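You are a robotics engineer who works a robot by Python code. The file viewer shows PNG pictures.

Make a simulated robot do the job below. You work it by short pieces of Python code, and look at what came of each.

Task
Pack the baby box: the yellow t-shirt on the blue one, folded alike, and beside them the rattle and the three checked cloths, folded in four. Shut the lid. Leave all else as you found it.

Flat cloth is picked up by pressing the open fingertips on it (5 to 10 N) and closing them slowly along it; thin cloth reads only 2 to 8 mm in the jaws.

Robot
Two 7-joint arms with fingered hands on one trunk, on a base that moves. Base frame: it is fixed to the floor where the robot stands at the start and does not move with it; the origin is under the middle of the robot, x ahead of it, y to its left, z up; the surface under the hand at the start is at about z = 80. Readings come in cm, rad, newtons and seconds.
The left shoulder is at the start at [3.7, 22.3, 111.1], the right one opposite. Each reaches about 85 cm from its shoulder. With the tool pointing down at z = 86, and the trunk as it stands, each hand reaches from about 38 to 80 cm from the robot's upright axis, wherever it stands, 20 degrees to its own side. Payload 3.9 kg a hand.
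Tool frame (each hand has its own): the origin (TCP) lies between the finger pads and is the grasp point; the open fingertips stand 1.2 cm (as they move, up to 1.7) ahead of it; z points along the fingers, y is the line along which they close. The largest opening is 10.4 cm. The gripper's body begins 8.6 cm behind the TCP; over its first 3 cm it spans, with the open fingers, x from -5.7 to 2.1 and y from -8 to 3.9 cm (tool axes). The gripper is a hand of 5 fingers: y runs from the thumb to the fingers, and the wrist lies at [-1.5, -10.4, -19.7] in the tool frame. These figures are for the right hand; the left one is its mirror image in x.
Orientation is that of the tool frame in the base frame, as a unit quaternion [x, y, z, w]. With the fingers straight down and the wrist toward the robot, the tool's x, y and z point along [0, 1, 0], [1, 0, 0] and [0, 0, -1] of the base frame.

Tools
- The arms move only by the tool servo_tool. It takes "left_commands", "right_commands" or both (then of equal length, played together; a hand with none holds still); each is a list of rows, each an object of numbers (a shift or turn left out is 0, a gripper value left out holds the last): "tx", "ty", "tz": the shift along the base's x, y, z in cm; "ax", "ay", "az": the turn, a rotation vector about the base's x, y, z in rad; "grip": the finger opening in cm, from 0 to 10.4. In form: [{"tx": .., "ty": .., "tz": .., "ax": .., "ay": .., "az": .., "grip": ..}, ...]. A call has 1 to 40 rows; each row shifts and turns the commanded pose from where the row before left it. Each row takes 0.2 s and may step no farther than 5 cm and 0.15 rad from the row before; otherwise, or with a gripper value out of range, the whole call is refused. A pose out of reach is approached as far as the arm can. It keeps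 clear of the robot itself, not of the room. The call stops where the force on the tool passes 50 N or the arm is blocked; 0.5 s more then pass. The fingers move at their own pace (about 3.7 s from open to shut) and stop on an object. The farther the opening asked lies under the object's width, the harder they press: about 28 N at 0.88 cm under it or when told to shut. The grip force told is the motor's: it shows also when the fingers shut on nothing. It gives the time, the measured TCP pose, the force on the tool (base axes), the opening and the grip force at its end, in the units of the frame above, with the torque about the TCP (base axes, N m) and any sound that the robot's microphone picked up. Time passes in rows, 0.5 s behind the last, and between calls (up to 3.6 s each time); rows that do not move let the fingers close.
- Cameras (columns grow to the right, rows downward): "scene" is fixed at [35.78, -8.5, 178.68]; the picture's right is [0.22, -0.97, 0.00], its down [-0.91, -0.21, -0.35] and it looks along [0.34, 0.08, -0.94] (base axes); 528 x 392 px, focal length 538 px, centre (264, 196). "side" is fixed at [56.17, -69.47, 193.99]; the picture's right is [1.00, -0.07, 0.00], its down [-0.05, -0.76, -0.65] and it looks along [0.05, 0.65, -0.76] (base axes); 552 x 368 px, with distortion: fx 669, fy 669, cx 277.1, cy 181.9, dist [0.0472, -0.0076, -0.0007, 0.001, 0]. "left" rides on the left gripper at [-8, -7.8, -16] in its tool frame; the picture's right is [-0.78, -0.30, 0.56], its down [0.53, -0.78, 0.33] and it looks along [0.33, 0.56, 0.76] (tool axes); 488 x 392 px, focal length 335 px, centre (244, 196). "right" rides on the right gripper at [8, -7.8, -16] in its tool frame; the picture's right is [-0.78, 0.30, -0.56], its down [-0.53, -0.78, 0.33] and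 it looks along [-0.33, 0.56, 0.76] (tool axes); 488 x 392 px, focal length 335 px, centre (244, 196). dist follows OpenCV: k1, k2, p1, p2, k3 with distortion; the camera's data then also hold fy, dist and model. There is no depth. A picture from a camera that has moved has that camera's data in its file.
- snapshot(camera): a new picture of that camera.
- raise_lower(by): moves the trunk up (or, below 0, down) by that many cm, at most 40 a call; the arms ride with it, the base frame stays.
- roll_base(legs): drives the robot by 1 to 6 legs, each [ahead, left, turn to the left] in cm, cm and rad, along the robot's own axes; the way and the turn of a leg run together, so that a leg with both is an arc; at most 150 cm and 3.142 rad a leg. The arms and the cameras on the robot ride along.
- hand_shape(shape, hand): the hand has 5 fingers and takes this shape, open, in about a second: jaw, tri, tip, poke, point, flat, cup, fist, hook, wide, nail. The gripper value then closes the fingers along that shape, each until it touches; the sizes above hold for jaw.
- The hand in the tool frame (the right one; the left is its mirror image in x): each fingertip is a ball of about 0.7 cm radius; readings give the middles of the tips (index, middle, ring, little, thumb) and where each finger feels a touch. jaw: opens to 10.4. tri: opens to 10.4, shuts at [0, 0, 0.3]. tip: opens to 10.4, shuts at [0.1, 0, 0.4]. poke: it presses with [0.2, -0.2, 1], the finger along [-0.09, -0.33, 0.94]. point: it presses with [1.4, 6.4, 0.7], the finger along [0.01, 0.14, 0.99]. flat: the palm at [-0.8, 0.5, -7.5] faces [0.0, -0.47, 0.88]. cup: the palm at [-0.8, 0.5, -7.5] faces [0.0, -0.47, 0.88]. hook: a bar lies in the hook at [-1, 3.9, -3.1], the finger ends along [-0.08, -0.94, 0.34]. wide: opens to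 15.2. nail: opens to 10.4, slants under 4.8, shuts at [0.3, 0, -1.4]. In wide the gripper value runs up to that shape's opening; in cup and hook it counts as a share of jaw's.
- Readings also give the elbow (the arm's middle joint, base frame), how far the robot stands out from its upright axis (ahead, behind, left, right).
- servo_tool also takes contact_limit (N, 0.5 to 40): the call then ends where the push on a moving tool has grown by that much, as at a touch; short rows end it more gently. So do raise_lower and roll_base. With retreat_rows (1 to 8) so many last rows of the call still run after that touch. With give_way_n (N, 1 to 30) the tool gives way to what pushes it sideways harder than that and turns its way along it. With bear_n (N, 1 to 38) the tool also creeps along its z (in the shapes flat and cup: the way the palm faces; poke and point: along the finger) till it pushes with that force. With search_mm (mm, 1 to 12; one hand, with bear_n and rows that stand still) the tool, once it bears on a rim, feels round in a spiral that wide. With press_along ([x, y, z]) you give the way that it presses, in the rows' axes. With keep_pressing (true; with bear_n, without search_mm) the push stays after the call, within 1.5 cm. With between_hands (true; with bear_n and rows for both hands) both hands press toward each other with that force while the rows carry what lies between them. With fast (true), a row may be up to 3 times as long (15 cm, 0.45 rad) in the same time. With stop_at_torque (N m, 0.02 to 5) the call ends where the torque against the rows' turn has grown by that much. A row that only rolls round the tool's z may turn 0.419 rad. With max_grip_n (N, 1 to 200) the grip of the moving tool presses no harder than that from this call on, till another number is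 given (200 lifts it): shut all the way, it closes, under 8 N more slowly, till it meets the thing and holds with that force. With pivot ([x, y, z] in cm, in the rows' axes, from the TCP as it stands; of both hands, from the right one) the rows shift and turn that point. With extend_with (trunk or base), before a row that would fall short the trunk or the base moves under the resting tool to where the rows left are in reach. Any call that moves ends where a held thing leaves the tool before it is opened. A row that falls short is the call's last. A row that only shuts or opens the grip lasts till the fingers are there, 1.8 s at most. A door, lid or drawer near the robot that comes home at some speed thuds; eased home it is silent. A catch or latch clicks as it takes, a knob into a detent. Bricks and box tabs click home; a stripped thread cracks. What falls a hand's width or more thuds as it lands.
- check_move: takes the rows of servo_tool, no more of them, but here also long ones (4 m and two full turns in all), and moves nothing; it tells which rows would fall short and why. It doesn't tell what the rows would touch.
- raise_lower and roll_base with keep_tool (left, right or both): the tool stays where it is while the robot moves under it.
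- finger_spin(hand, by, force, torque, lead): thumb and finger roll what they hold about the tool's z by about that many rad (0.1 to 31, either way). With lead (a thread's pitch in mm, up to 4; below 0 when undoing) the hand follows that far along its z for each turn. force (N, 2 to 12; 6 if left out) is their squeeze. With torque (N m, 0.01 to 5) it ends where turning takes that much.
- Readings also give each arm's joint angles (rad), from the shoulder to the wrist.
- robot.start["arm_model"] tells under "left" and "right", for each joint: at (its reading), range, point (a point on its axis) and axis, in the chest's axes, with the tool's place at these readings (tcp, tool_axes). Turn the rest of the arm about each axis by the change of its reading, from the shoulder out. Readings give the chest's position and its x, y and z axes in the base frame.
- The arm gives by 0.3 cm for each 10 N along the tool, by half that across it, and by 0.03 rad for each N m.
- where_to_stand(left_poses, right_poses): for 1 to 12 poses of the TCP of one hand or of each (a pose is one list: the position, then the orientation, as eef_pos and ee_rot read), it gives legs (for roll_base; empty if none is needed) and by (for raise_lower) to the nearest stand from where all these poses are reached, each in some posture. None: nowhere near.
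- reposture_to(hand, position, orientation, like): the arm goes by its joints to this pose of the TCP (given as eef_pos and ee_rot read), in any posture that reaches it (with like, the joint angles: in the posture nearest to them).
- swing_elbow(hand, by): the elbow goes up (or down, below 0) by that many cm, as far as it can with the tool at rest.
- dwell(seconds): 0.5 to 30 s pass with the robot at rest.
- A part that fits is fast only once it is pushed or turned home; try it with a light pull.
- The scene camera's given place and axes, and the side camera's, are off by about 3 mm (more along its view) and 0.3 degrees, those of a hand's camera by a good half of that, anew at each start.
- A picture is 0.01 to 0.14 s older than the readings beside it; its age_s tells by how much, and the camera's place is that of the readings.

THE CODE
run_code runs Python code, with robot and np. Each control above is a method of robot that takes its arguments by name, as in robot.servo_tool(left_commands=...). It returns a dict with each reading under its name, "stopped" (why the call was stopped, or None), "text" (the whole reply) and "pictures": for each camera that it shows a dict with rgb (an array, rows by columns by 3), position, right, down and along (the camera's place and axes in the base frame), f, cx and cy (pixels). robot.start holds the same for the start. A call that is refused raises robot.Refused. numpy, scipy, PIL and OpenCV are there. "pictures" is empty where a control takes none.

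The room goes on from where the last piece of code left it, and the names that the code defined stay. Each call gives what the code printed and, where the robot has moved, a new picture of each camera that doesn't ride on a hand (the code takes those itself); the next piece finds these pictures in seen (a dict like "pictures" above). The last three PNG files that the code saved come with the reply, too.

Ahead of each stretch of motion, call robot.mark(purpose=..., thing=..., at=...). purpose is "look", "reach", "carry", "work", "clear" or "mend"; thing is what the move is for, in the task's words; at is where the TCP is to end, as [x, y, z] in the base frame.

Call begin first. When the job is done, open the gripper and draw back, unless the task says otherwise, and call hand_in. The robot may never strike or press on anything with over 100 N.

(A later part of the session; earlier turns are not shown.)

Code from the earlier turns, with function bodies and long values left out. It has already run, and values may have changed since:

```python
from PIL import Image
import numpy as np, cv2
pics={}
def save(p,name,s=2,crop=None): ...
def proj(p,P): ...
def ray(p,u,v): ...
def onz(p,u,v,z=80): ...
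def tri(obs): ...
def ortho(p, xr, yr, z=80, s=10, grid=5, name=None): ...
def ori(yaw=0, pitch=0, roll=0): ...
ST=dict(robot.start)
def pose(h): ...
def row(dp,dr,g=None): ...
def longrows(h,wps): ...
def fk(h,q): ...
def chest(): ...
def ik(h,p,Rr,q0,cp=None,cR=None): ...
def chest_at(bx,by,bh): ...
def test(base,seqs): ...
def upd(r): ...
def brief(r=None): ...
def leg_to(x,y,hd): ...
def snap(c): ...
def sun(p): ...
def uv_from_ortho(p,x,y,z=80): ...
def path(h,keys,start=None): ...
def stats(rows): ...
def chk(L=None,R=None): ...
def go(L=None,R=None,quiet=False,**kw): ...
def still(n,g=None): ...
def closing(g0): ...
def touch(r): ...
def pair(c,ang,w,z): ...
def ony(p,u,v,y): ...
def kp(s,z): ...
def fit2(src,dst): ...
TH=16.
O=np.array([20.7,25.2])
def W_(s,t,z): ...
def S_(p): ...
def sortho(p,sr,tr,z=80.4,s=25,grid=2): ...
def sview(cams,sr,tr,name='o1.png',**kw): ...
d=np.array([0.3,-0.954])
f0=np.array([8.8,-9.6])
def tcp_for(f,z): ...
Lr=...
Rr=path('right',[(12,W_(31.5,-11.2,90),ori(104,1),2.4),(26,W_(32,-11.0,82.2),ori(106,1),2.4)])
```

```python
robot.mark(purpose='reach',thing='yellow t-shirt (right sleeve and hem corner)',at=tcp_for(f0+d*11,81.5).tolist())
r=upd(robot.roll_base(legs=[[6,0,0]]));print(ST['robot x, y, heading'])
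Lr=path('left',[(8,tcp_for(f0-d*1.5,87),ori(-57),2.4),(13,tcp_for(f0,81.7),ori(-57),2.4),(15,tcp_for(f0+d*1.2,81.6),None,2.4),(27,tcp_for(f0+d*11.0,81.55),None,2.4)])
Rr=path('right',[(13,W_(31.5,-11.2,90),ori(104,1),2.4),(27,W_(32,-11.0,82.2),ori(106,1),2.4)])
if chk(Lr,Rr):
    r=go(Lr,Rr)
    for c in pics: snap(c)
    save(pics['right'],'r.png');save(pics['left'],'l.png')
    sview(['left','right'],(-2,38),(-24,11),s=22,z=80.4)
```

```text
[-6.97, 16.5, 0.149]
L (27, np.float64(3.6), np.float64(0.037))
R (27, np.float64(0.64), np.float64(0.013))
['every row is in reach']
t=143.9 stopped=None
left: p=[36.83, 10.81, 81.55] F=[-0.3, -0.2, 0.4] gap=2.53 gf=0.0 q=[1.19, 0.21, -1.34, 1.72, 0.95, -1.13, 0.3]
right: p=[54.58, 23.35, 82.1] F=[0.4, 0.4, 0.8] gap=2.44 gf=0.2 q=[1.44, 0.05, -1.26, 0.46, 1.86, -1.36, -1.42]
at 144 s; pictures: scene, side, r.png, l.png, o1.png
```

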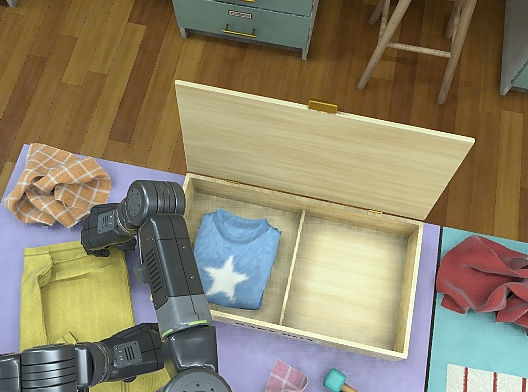

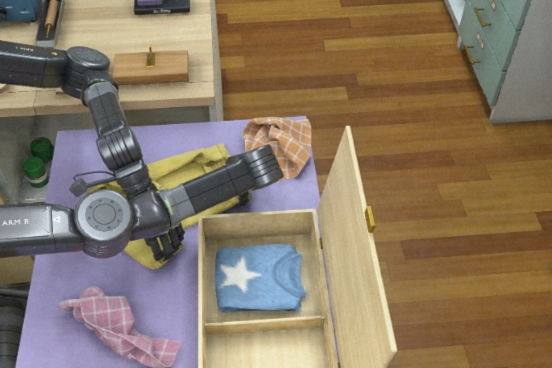

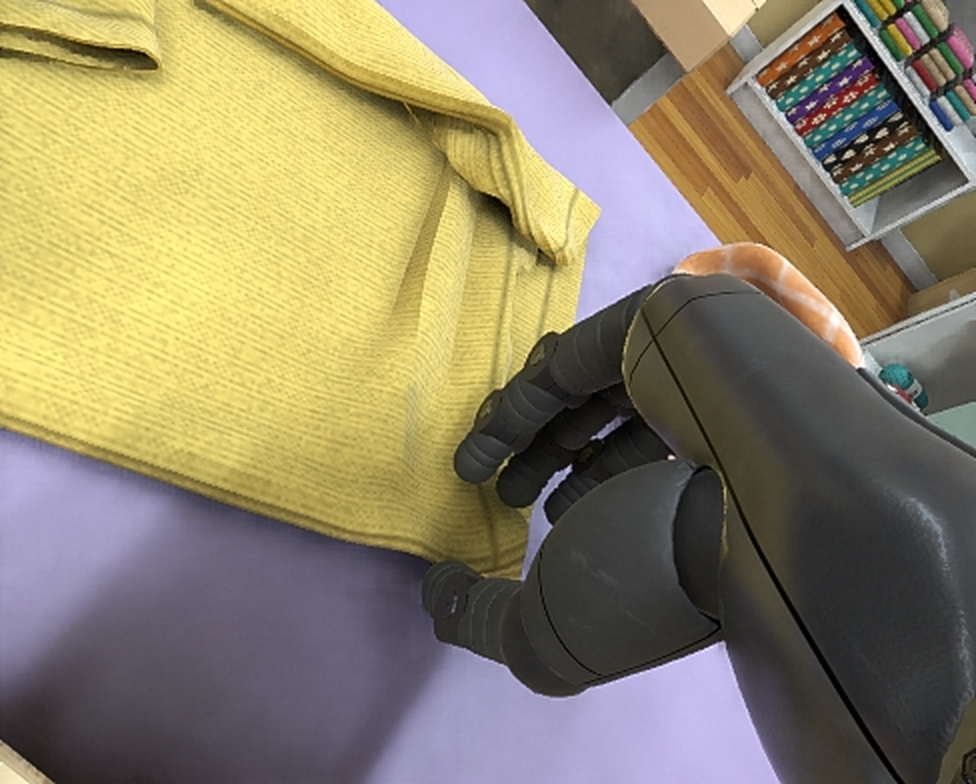

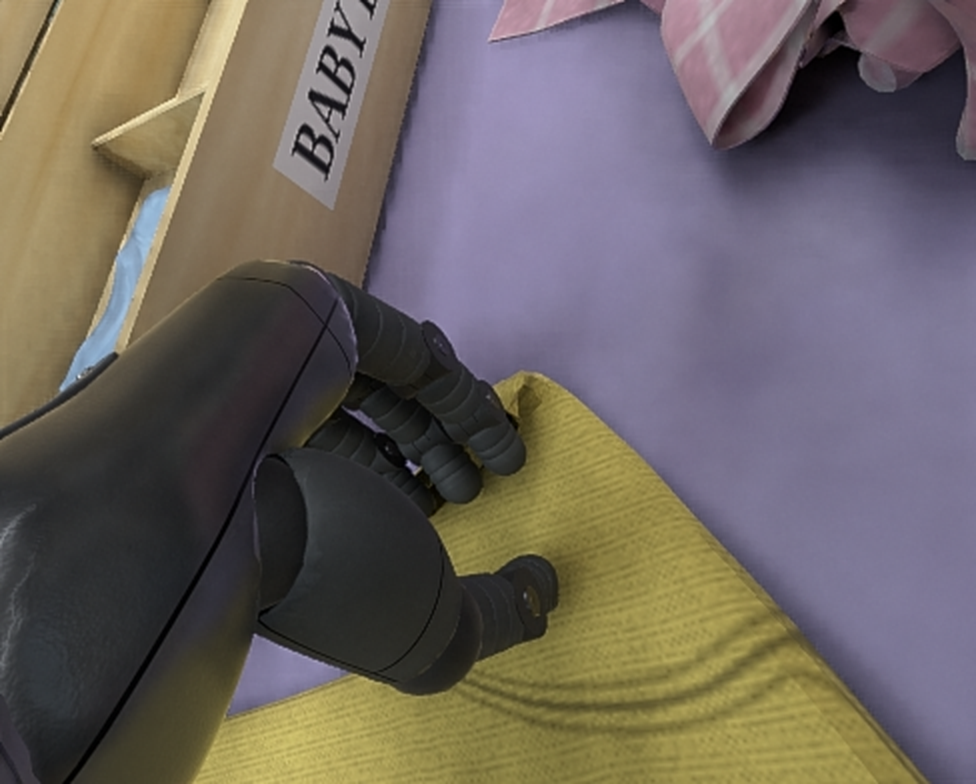

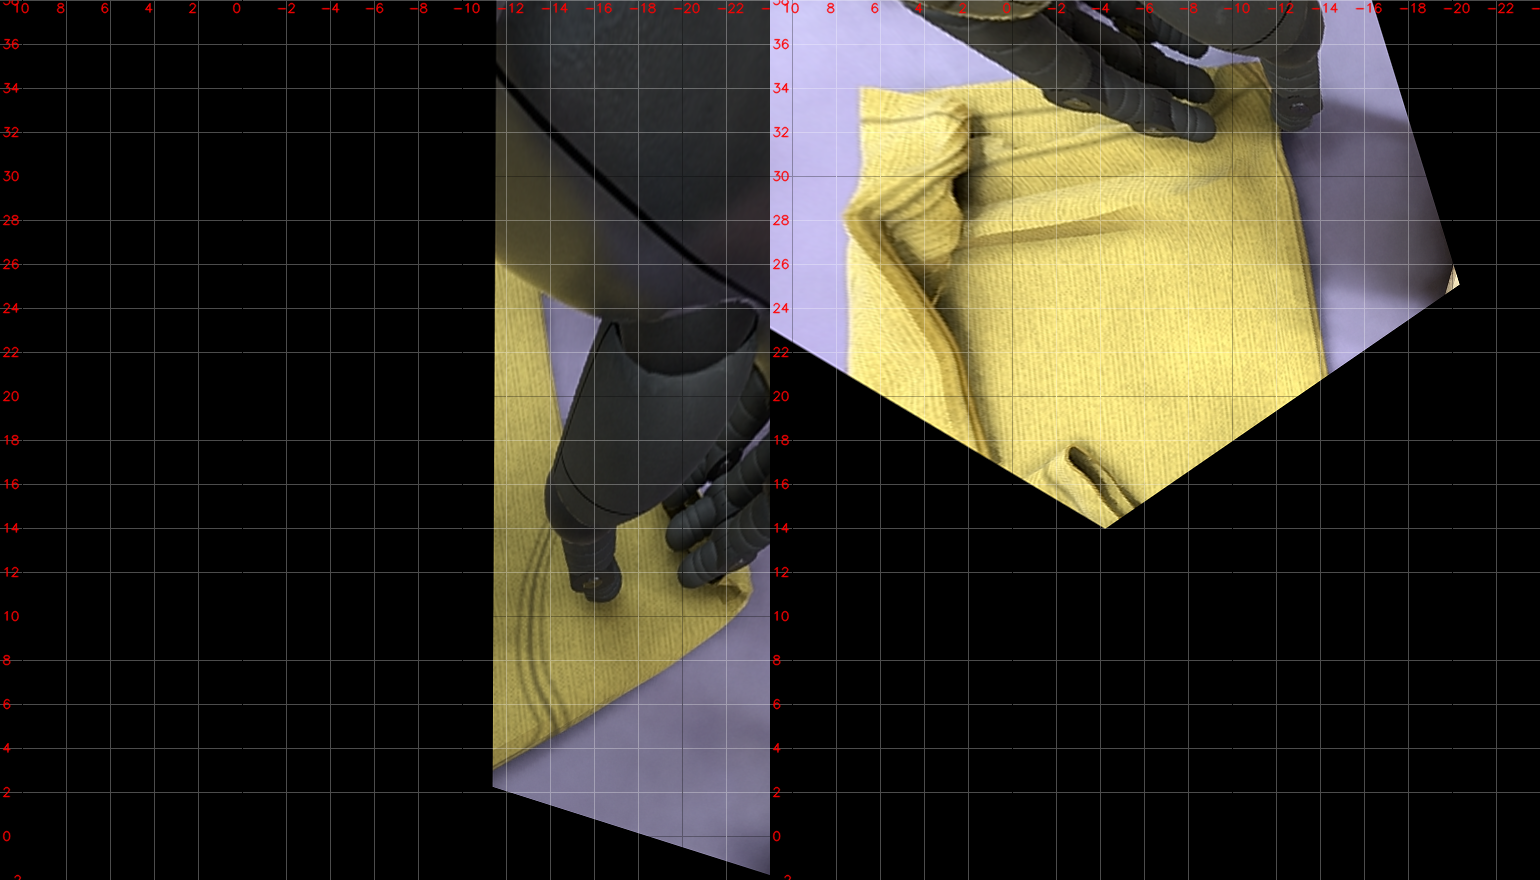

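```python
pl,_=pose('left');dw=np.array([np.cos(np.radians(-57)),np.sin(np.radians(-57)),0])
Lr=path('left',[(3,pl+dw*0.3+[0,0,2.8],None,3.0),(6,pl+dw*2.8+[0,0,3.3],None,3.0)])
r=go(Lr)
for c in pics: snap(c)
save(pics['left'],'l.png')
sview(['left','side','scene'],(-2,38),(-26,11),s=16,z=80.5)
Image.fromarray(np.hstack([sortho(pics['left'],(6,20),(-27,-12),s=34,z=z,grid=1) for z in(80.3,81.5)])).save('o2.png')
```

```text
t=145.6 stopped=None
left: p=[38.39, 8.47, 84.8] F=[0.0, -0.2, 0.2] gap=3.04 gf=0.0 q=[1.26, 0.13, -1.3, 1.64, 1.0, -1.18, 0.28]
right: p=[54.6, 23.32, 82.1] F=[0.1, 0.2, 0.7] gap=2.44 gf=0.0 q=[1.44, 0.05, -1.26, 0.46, 1.86, -1.36, -1.42]
at 146 s; pictures: scene, side, l.png, o1.png, o2.png
```

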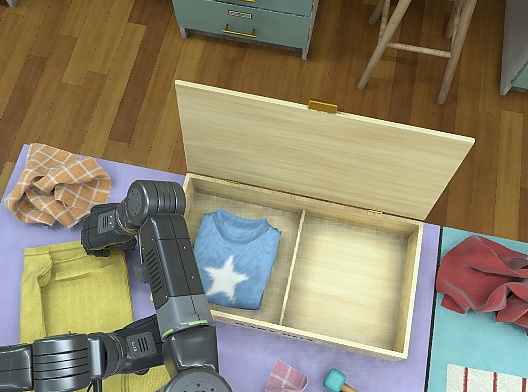

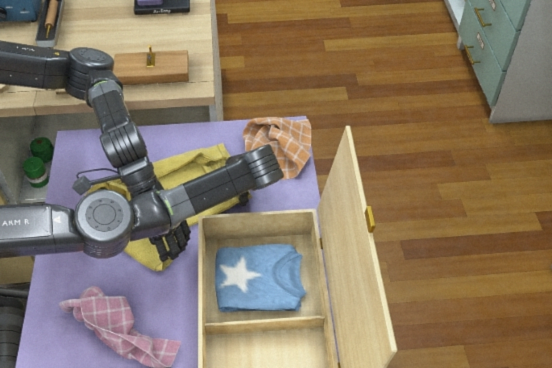

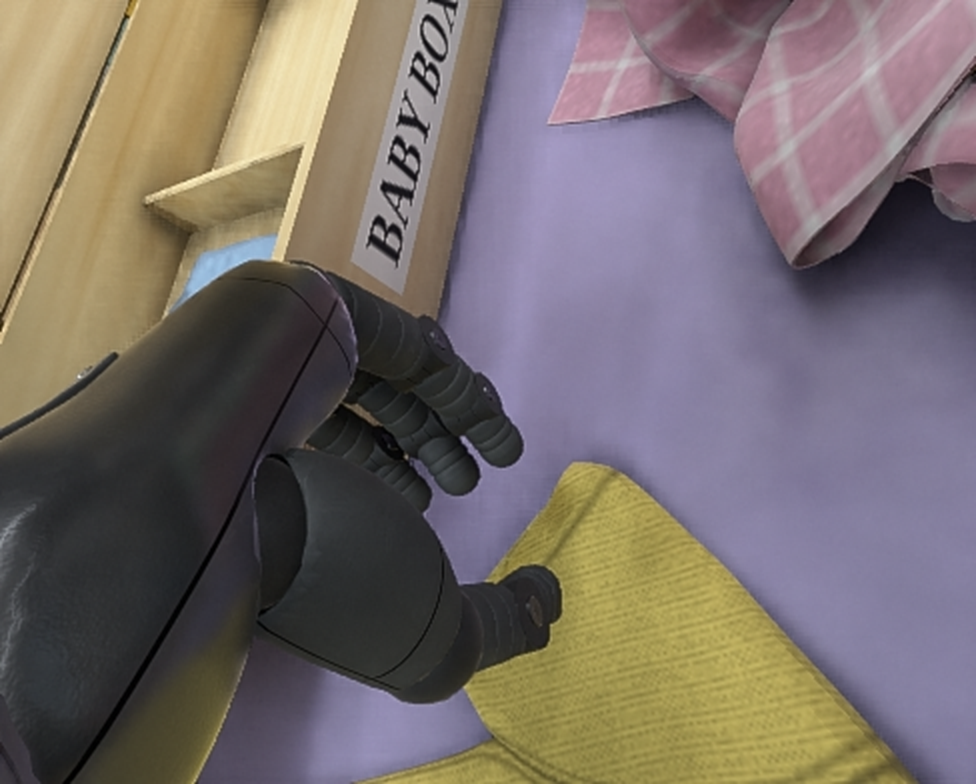

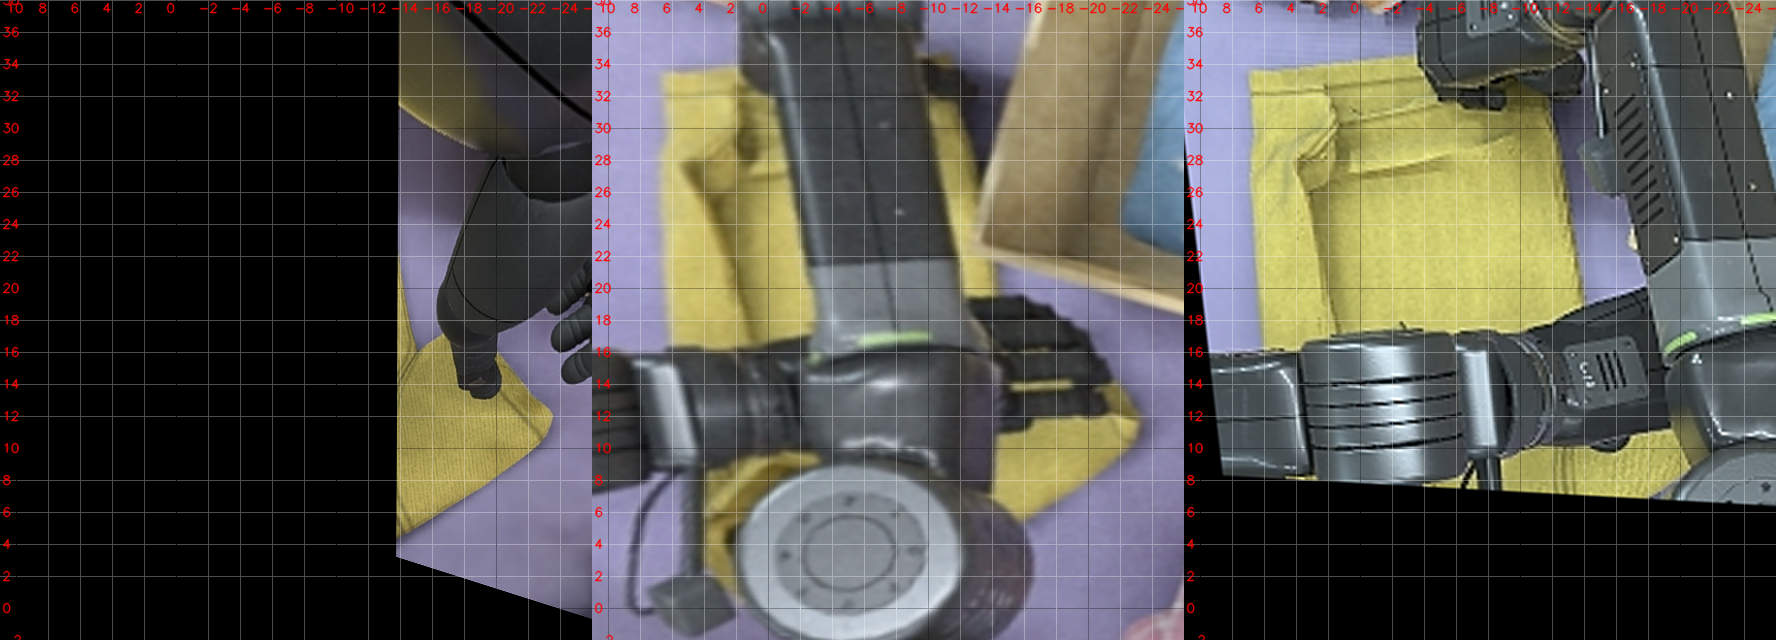

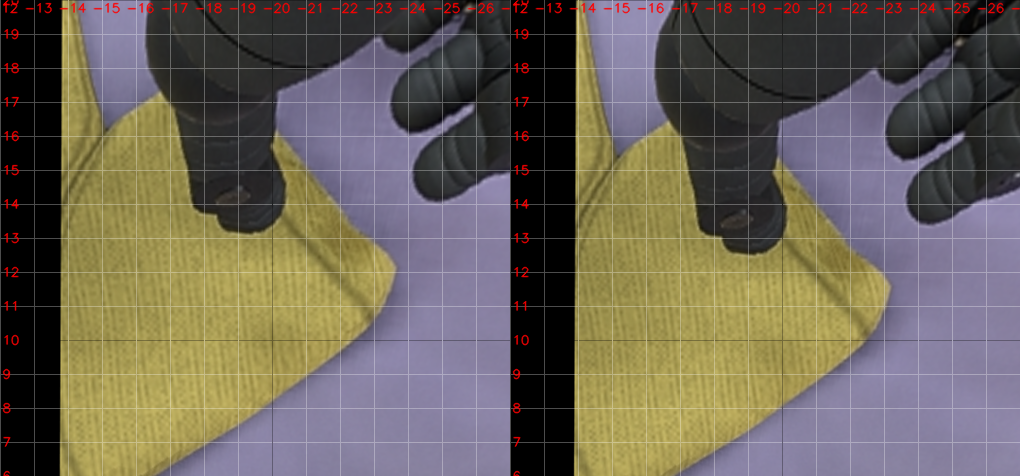

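```python
yaw=-50;RL=ori(yaw)
idx=W_(13.4,-21.8,81)
gl=idx-RL.apply([-0.6,1.85,0]);gl[2]=81.9;print(gl)
gr=W_(32.1,-10.9,81.9)
r=go(path('left',[(5,gl,RL,2.4)]),path('right',[(5,gr)]),quiet=True)
r=go(still(4),still(4),bear_n=6);a=snap('left')['rgb'][130:380,170:400];b=snap('right')['rgb'][130:380,120:350]
r=go(closing(2.4),closing(2.4),bear_n=6,max_grip_n=15);print(ST['left_fingertips'],ST['right_fingertips'])
c=snap('left')['rgb'][130:380,170:400];d_=snap('right')['rgb'][130:380,120:350]
save(np.vstack([np.hstack([a,b]),np.hstack([c,d_])]),'p.png',2.2)
O=W_(0.8,-3.5,0)[:2];TH=21.
print(S_(pose('left')[0]),S_(pose('right')[0]))
```

```text
[38.86027067  9.74089038 81.9       ]
t=148.4 stopped=None
left: p=[38.78, 9.66, 81.32] F=[0.2, 0.8, 7.9] gap=2.29 gf=0.1 q=[1.18, 0.16, -1.33, 1.65, 0.86, -1.14, 0.4]
right: p=[54.49, 23.69, 81.31] F=[-0.1, -0.7, 6.4] gap=2.44 gf=0.0 q=[1.44, 0.02, -1.25, 0.4, 1.86, -1.36, -1.45]
t=151.5 stopped=None
left: p=[38.82, 9.72, 81.41] F=[0.6, 1.0, 5.7] gap=0.0 gf=14.8 q=[1.18, 0.16, -1.33, 1.65, 0.86, -1.14, 0.4]
right: p=[54.51, 23.73, 81.25] F=[-0.4, -0.1, 6.4] gap=0.68 gf=15.2 q=[1.44, 0.02, -1.25, 0.39, 1.86, -1.36, -1.46]
[[-0.86, 0.64, 0.5], [0.98, 0.21, 0.38], [2.75, 0.02, -0.09], [4.3, 0.07, -1.15], [-0.13, -0.6, 0.4]] [[0.6, 1.0, 0.25], [-1.04, 0.85, 0.19], [-2.72, 0.56, 0.08], [-4.35, 0.8, -1.17], [0.1, -0.34, 0.16]]
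[ 10.87703081 -17.38904621] [30.54564268 -9.93237756]
at 151 s; pictures: scene, side, p.png
```

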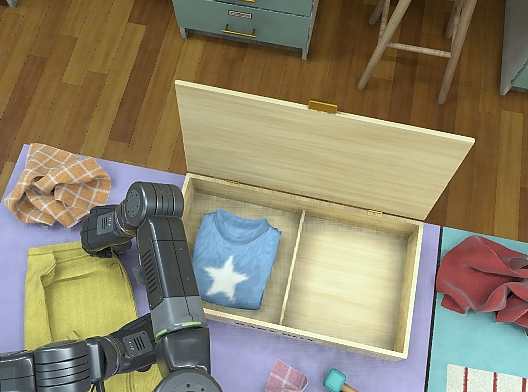

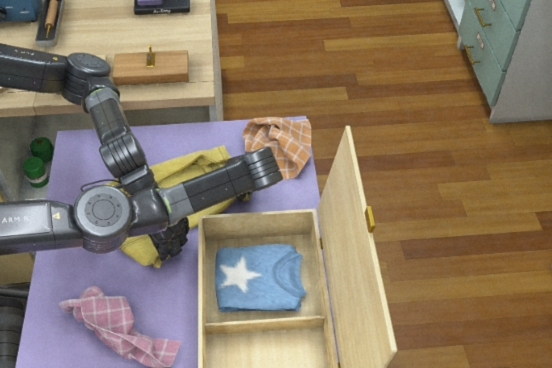

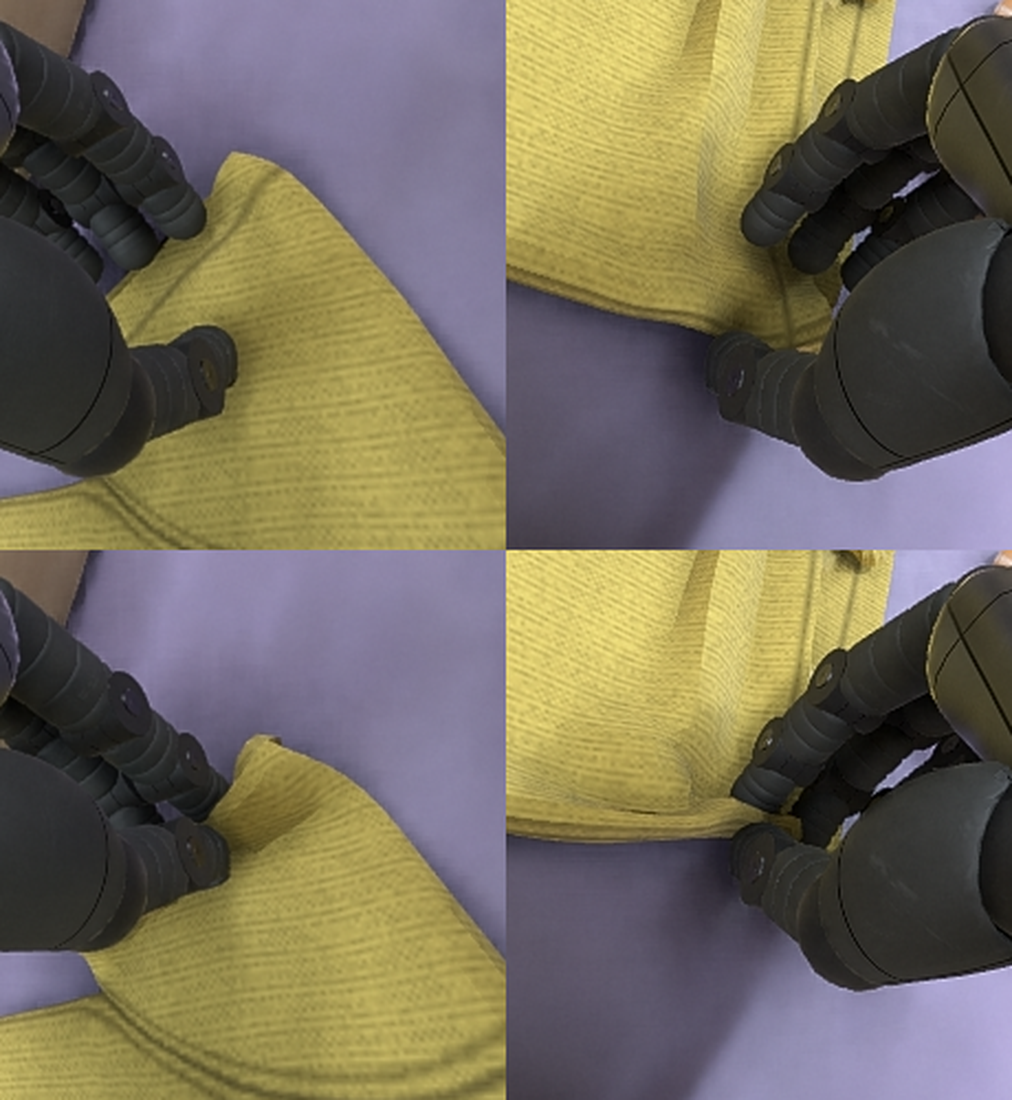

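```python
robot.mark(purpose='work',thing='yellow t-shirt (fold the right side)',at=W_(11,1,83.3).tolist())
Lr=path('left',[(5,W_(10.9,-16.2,84.2),ori(-53,4))])
Rr=path('right',[(5,W_(30.5,-9.6,82.6),ori(106,0))])
r=go(Lr,Rr)
save(np.hstack([snap('left')['rgb'][110:392,150:440],snap('right')['rgb'][110:392,60:350]]),'p.png',2.2)
```

```text
t=152.8 stopped=None
left: p=[38.37, 10.85, 84.0] F=[-0.1, -0.3, 0.1] gap=0.0 gf=15.2 q=[1.19, 0.23, -1.29, 1.76, 0.88, -1.12, 0.37]
right: p=[54.34, 23.98, 82.3] F=[0.0, 0.0, 0.3] gap=0.66 gf=14.8 q=[1.44, 0.05, -1.26, 0.48, 1.84, -1.35, -1.38]
at 153 s; pictures: scene, side, p.png
```

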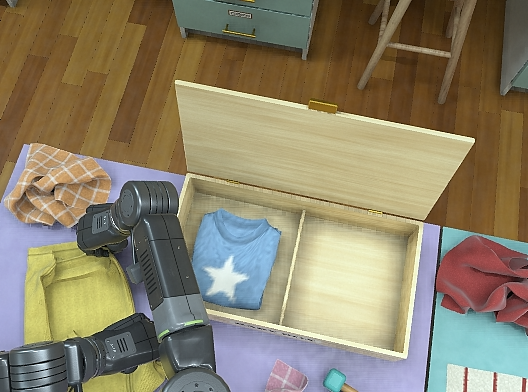

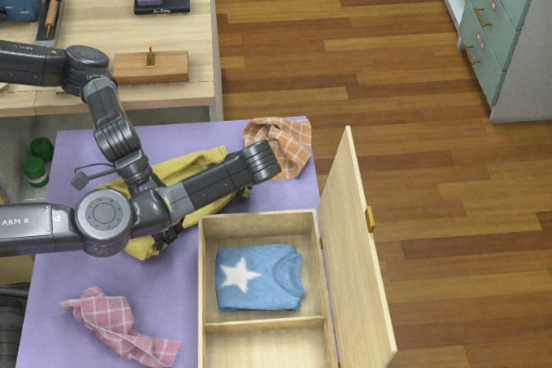

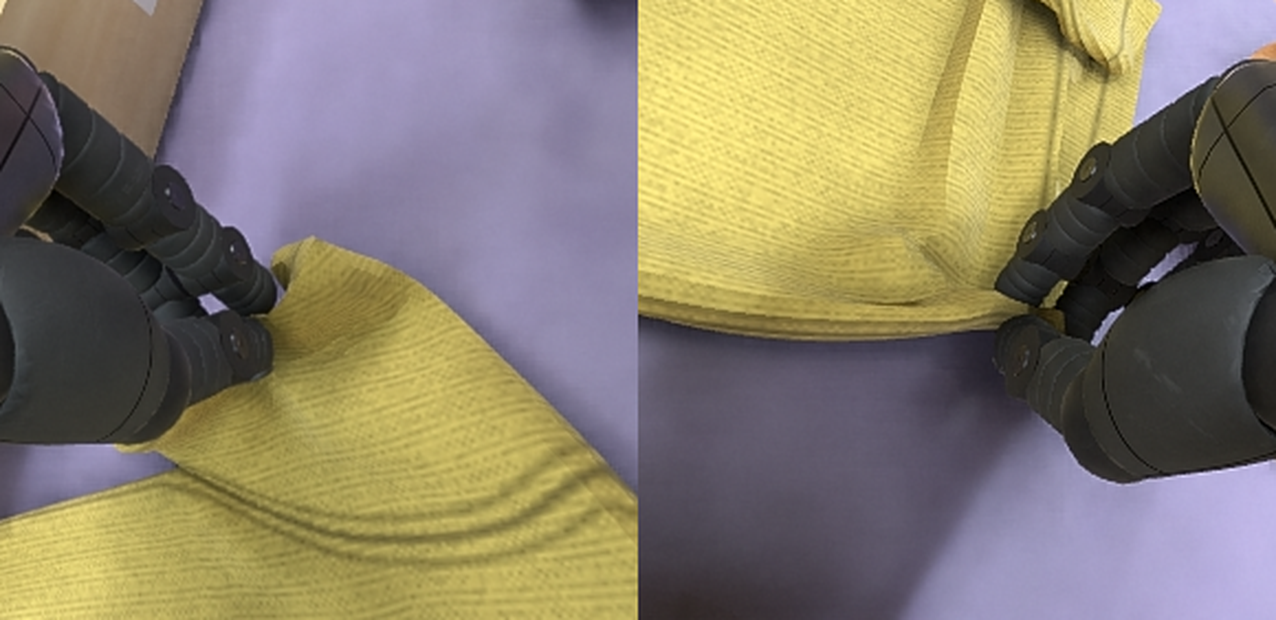

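```python
Lr=path('left',[(4,W_(11,-11.8,87.6),ori(-61,11)),(8,W_(11.1,-6.2,88.6),ori(-70,17)),(12,W_(11.2,-1.0,86.3),ori(-77,22)),(16,W_(11.2,1.8,83.2),ori(-82,25))])
Rr=path('right',[(4,W_(30.5,-8.5,83.5),ori(106,-5)),(8,W_(30.5,-7.0,83.9),ori(105,-11)),(12,W_(30.5,-5.4,83.5),ori(103,-17)),(16,W_(30.5,-4.4,82.7),ori(101,-21))])
q,e,er,pts=ik('left',W_(11.2,1.8,83.2),ori(-82,25),np.array(ST['left_joint angles']));print(np.round(pts[3]),np.round(pts[5]))
if chk(Lr,Rr):
    r=go(Lr,Rr);print(ST['left_elbow'])
    for c in pics: snap(c)
    save(pics['right'],'r.png');save(pics['left'],'l.png')
    sview(['side','scene'],(-3,38),(-14,12),s=22,z=80.8)
```

```text
[ 6. 61. 90.] [31. 46. 97.]
L (16, np.float64(1.53), np.float64(0.047))
R (16, np.float64(0.46), np.float64(0.028))
['every row is in reach']
t=157.6 stopped=None
left: p=[32.31, 27.72, 83.14] F=[0.2, 0.0, 0.3] gap=0.0 gf=14.7 q=[0.87, 0.81, -1.0, 1.86, 1.89, -0.9, -0.98]
right: p=[52.49, 28.96, 82.66] F=[0.1, -0.1, 0.5] gap=0.64 gf=14.8 q=[1.54, -0.3, -1.42, 0.16, 1.63, -1.38, -1.19]
[7.5, 64.0, 95.2]
at 158 s; pictures: scene, side, r.png, l.png, o1.png
```

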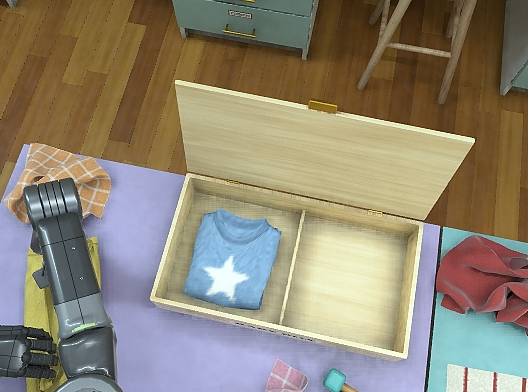

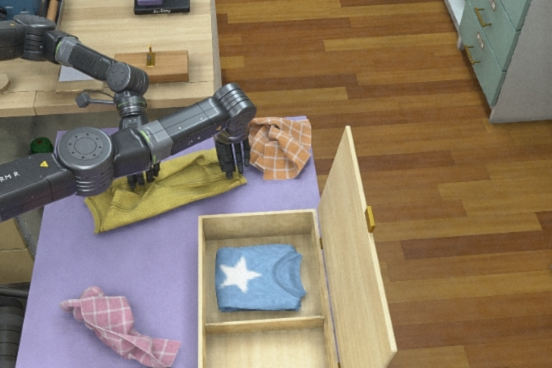

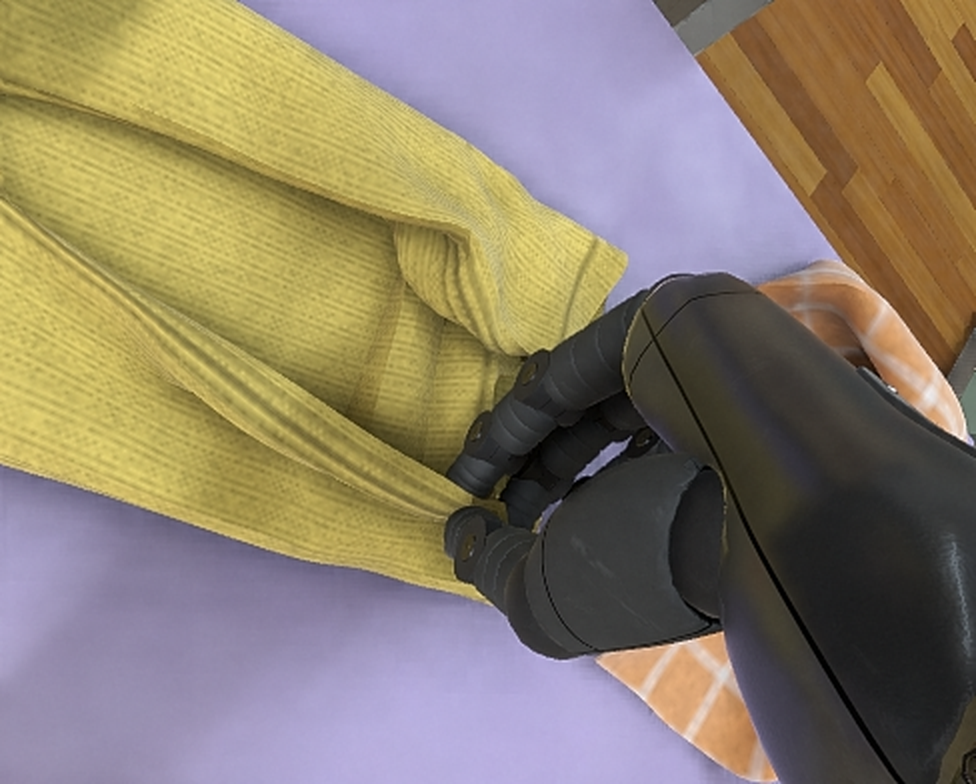

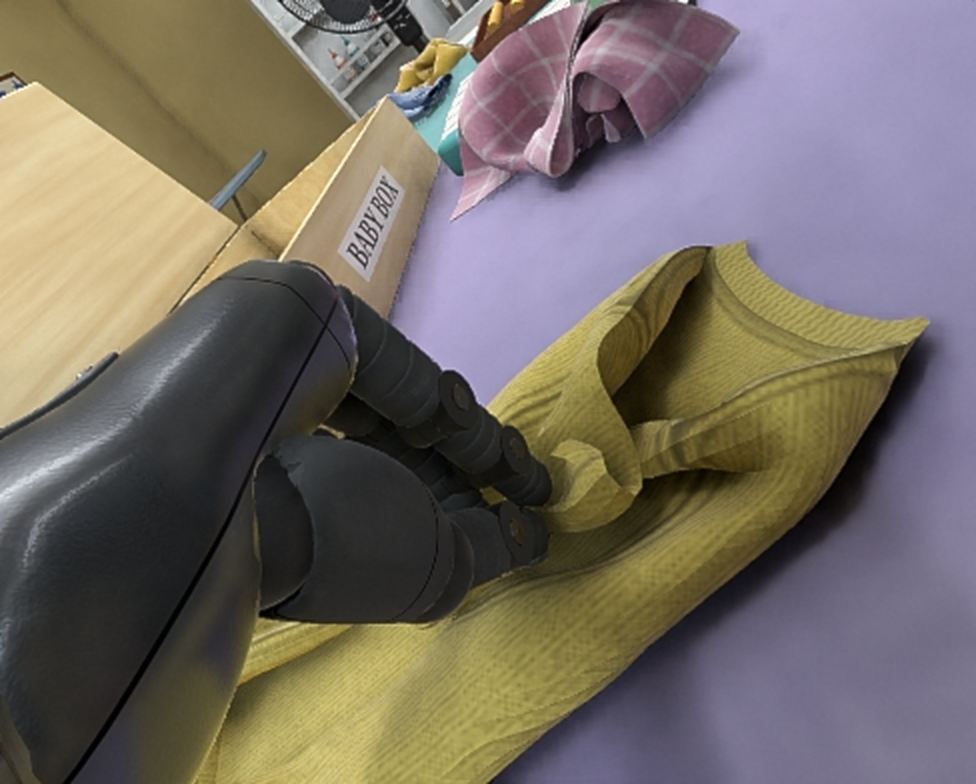

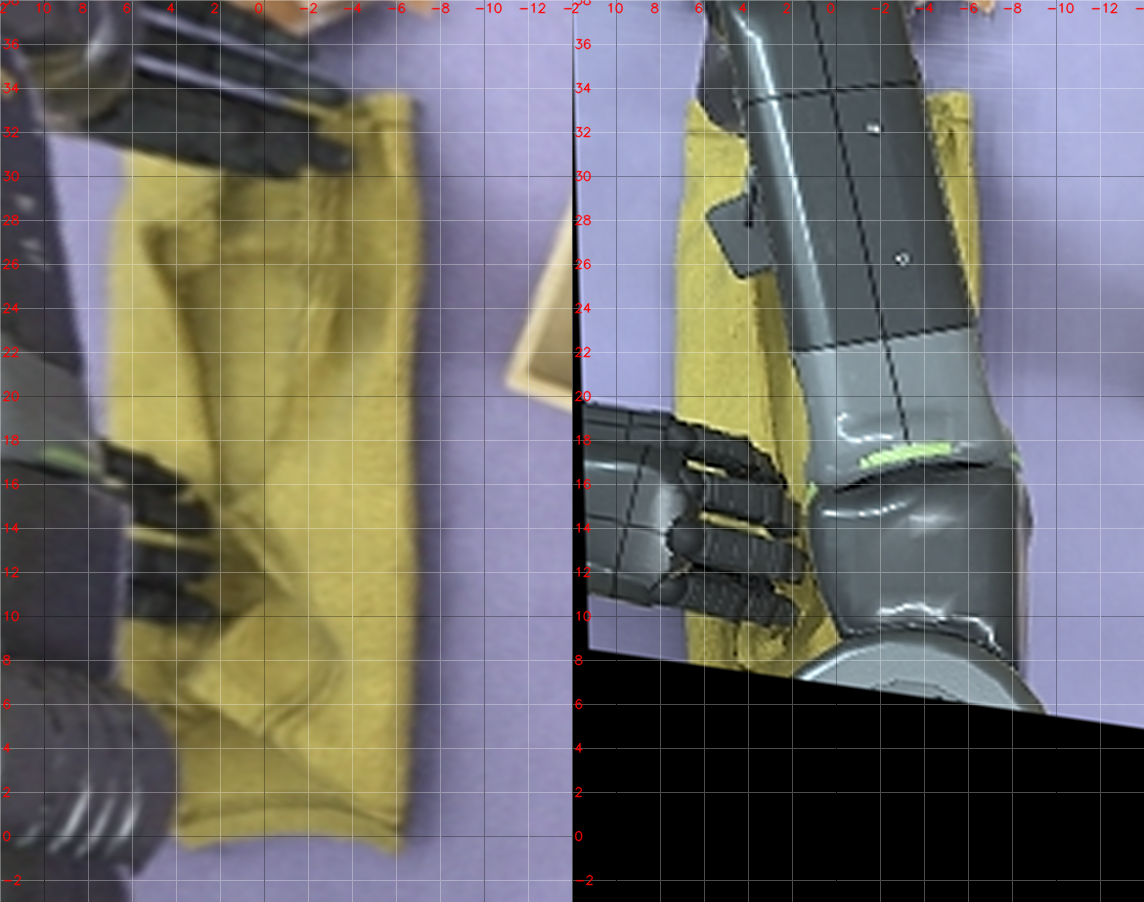

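```python
Lr=path('left',[(2,W_(11.2,1.9,83.1),ori(-81,22)),(6,W_(11.1,1.9,82.9),ori(-79,6),2.4),(12,W_(10.6,6.3,82.9),ori(-76,2),2.4),(16,W_(11,7.5,88),ori(-68,0),2.6),(23,W_(16,6,96),ori(-25,0),2.8),(30,W_(24,1,96),ori(21,0),2.8)])
Rr=path('right',[(2,W_(30.5,-4.1,82.6),ori(101,-19)),(6,W_(30.5,-3.8,82.4),ori(102,-4),2.4),(12,W_(30.5,-0.4,82.3),ori(103,0),2.4),(16,W_(29,-2,88),ori(100,0),2.6),(23,[44,10,99],ori(65,0),3),(30,[36,-12,101],ori(25,0),3)])
if chk(Lr,Rr):
    robot.mark(purpose='clear',thing='yellow t-shirt',at=W_(24,1,96).tolist())
    r=go(Lr,Rr)
    for c in pics: snap(c)
    save(pics['right'],'r.png');save(pics['left'],'l.png')
    sview(['side','scene','left'],(-3,38),(-12,12),s=22,z=80.8)
```

```text
L (30, np.float64(1.7), np.float64(0.115))
R (30, np.float64(4.13), np.float64(0.1))
['every row is in reach']
t=164.8 stopped=None
left: p=[44.43, 31.48, 96.04] F=[-0.2, -0.1, 0.1] gap=2.88 gf=0.1 q=[1.5, 0.43, -1.23, 1.82, 0.82, -1.81, 1.38]
right: p=[36.04, -12.09, 101.01] F=[0.1, 0.4, 0.0] gap=3.01 gf=0.1 q=[1.74, 1.6, -1.28, 2.23, 1.56, -1.25, 0.38]
at 165 s; pictures: scene, side, r.png, l.png, o1.png
```

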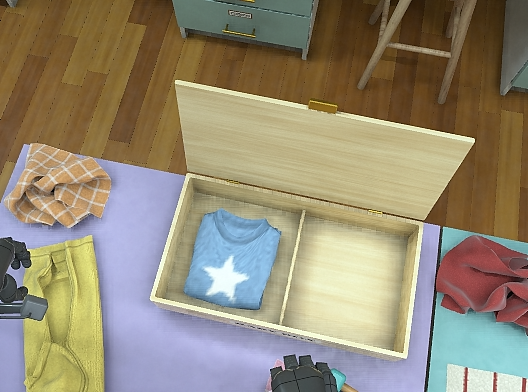

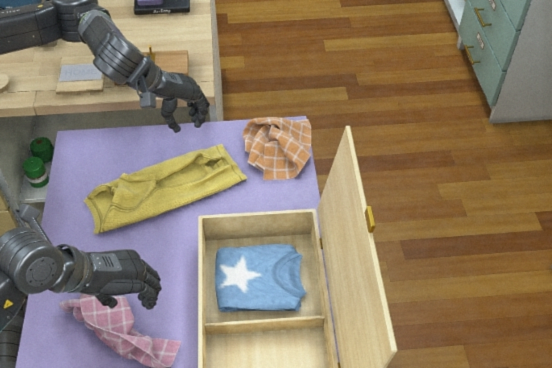

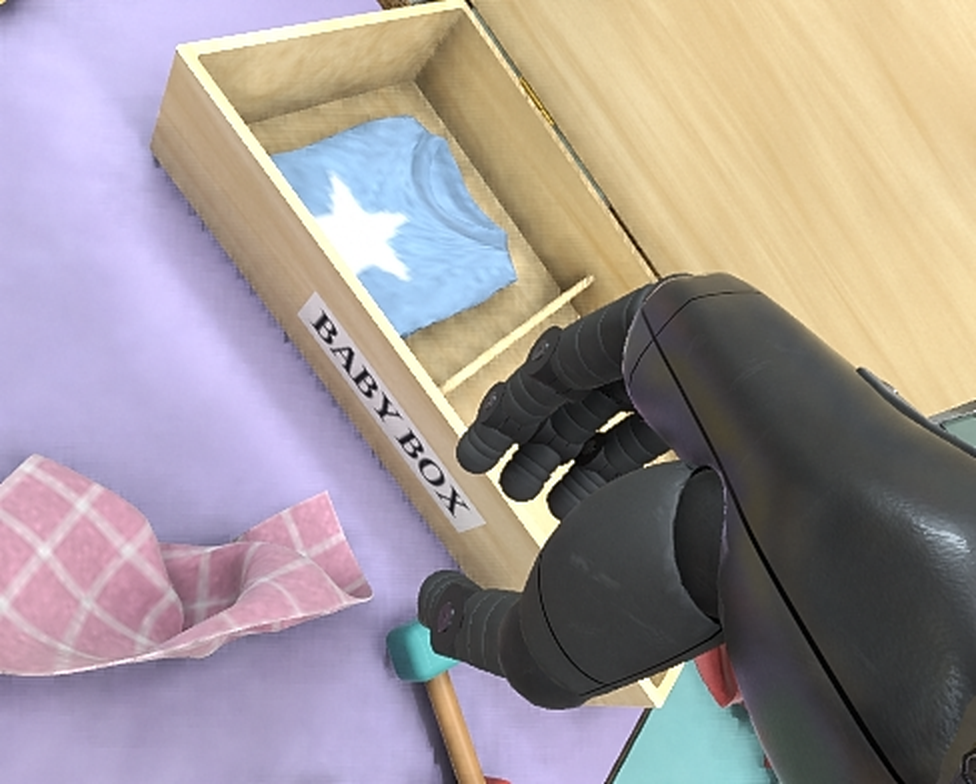

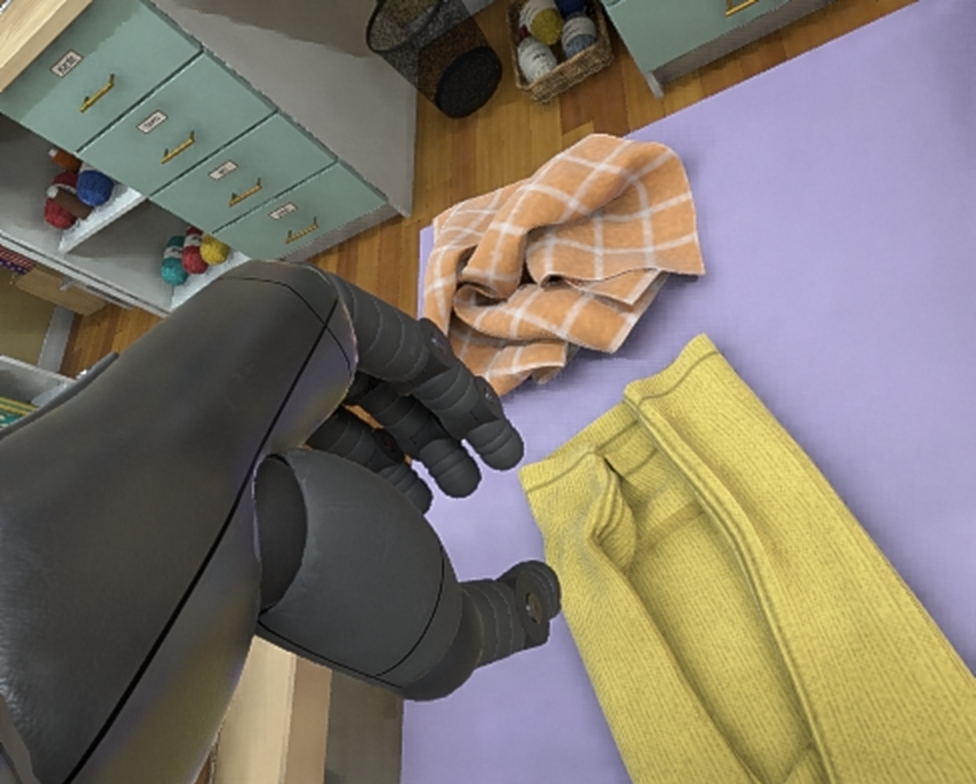

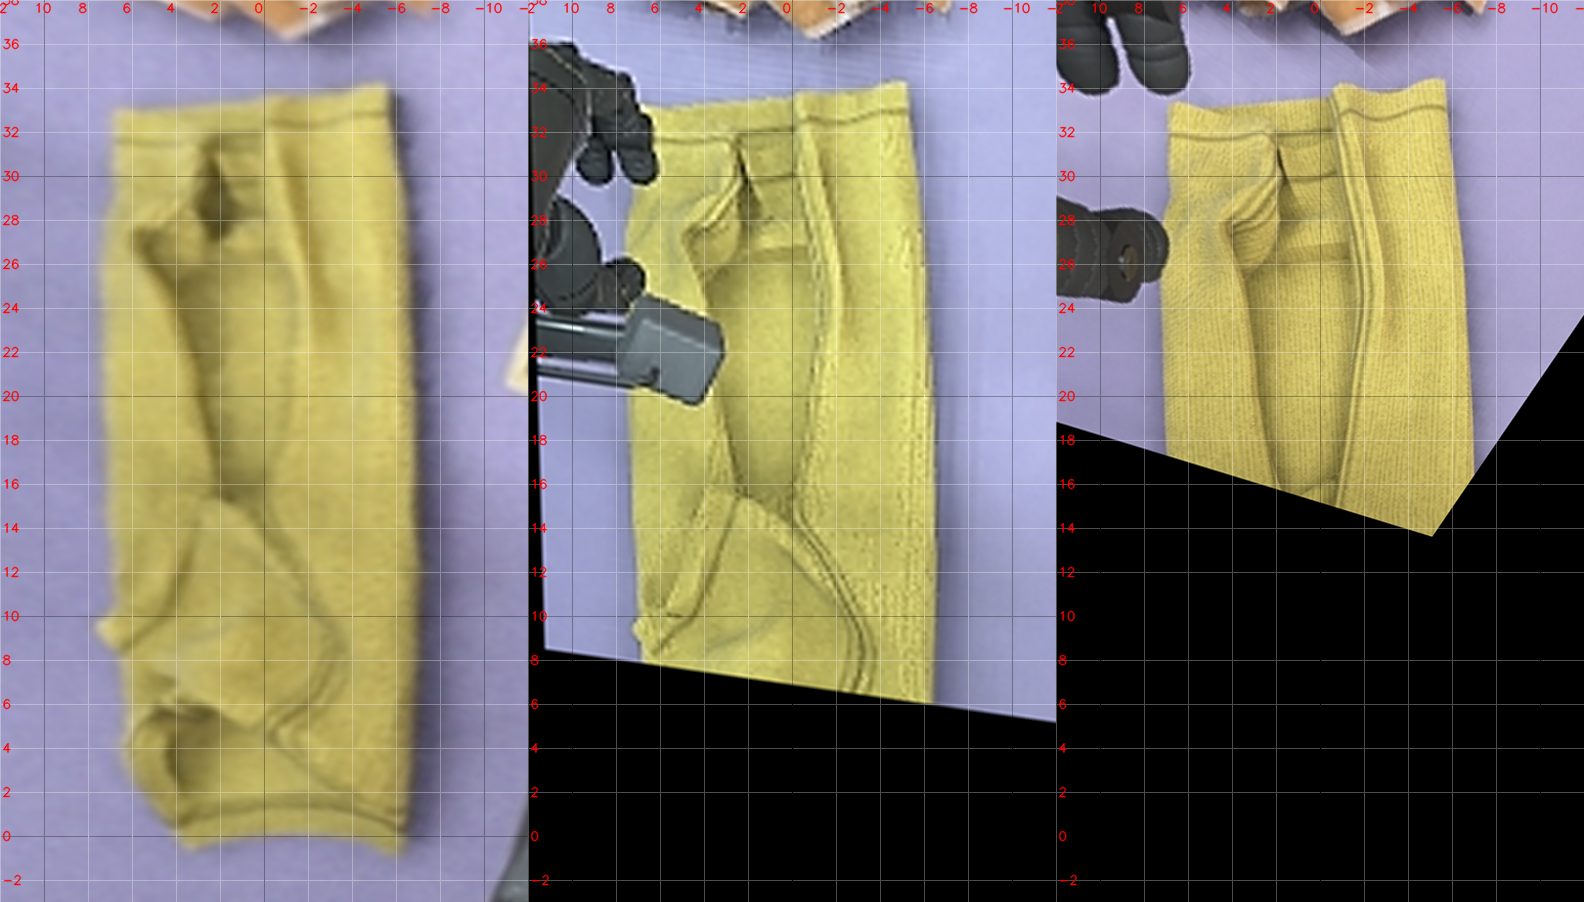

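```python
bx,by,bh=ST['robot x, y, heading']
cp,cR=chest();cp2=cp+[-8,-1.2,0]
q=np.array(ST['left_joint angles'])
for p,Q in [(W_(30.8,-0.8,81.3),ori(21)),(W_(17,-0.8,91.5),ori(21,14)),(W_(4.5,-0.8,84.3),ori(21,25)),(W_(-1,-0.8,84),ori(21,5))]:
    q,e,er,pts=ik('left',p,Q,q,cp2,cR);print(np.round(q,2),round(e,2),np.round(pts[3]),np.round(pts[5]))
robot.mark(purpose='reach',thing='yellow t-shirt (hem)',at=W_(30.8,-0.8,81.4).tolist())
r=upd(robot.roll_base(legs=[[-8,0,0]]));print(ST['robot x, y, heading'])
Lr=path('left',[(8,W_(29.5,-0.6,87),ori(21),3.4),(12,W_(30.9,-0.8,82.3),ori(21),3.4)])
fold=[(4,W_(29.5,-0.8,85),ori(21,4)),(9,W_(24,-0.8,90),ori(21,9)),(14,W_(16.5,-0.7,91.8),ori(21,15)),(19,W_(9,-0.6,89),ori(21,21)),(24,W_(4.6,-0.6,84.3),ori(21,25))]
if chk(Lr+path('left',fold,start=(W_(30.9,-0.8,82.3),ori(21)))):
    r=go(Lr,quiet=True)
    r=go(still(5),bear_n=7);a=snap('left')['rgb'][110:392,150:440]
    r=go(closing(3.4),bear_n=7,max_grip_n=15);print(ST['left_fingertips'])
    save(np.hstack([a,snap('left')['rgb'][110:392,150:440]]),'p.png',2.2)
    save(snap('side'),'sd.png',5,crop=(70,90,270,250))
```

```text
[ 1.37  0.18 -1.35  1.    0.67 -1.22  1.11] 0.0 [ 16.  46. 102.] [ 41.  30. 101.]
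[ 1.39  0.35 -1.36  1.84  0.45 -1.75  1.49] 0.0 [ 14.  52. 103.] [ 24.  23. 108.]
[ 0.79  0.21 -1.3   2.12 -0.39 -1.99  1.3 ] 0.0 [ 6. 46. 87.] [10. 18. 98.]
[ 0.33 -0.16 -0.83  2.18 -0.62 -1.99  0.68] 0.0 [-5. 32. 81.] [ 10.  18. 103.]
[-14.74, 15.2, 0.149]
L (36, np.float64(2.78), np.float64(0.021))
['every row is in reach']
t=170.8 stopped=None
left: p=[51.58, 32.38, 81.3] F=[-0.3, 0.2, 8.2] gap=3.45 gf=0.1 q=[1.35, 0.18, -1.31, 1.01, 0.64, -1.24, 1.1]
right: p=[28.08, -13.29, 101.01] F=[0.1, 0.4, 0.1] gap=3.04 gf=0.1 q=[1.74, 1.6, -1.28, 2.23, 1.56, -1.25, 0.38]
t=173.9 stopped=None
left: p=[51.62, 32.36, 81.18] F=[-0.5, 0.3, 6.9] gap=1.1 gf=14.8 q=[1.35, 0.19, -1.31, 1.01, 0.63, -1.24, 1.11]
right: p=[28.08, -13.28, 101.03] F=[0.3, 0.1, 0.1] gap=3.04 gf=0.1 q=[1.74, 1.6, -1.28, 2.23, 1.56, -1.25, 0.38]
[[-0.64, 1.29, 0.29], [1.01, 1.13, 0.21], [2.83, 0.94, -0.03], [4.2, 1.13, -1.2], [-0.05, -0.38, -0.04]]
at 174 s; pictures: scene, side, p.png, sd.png
```

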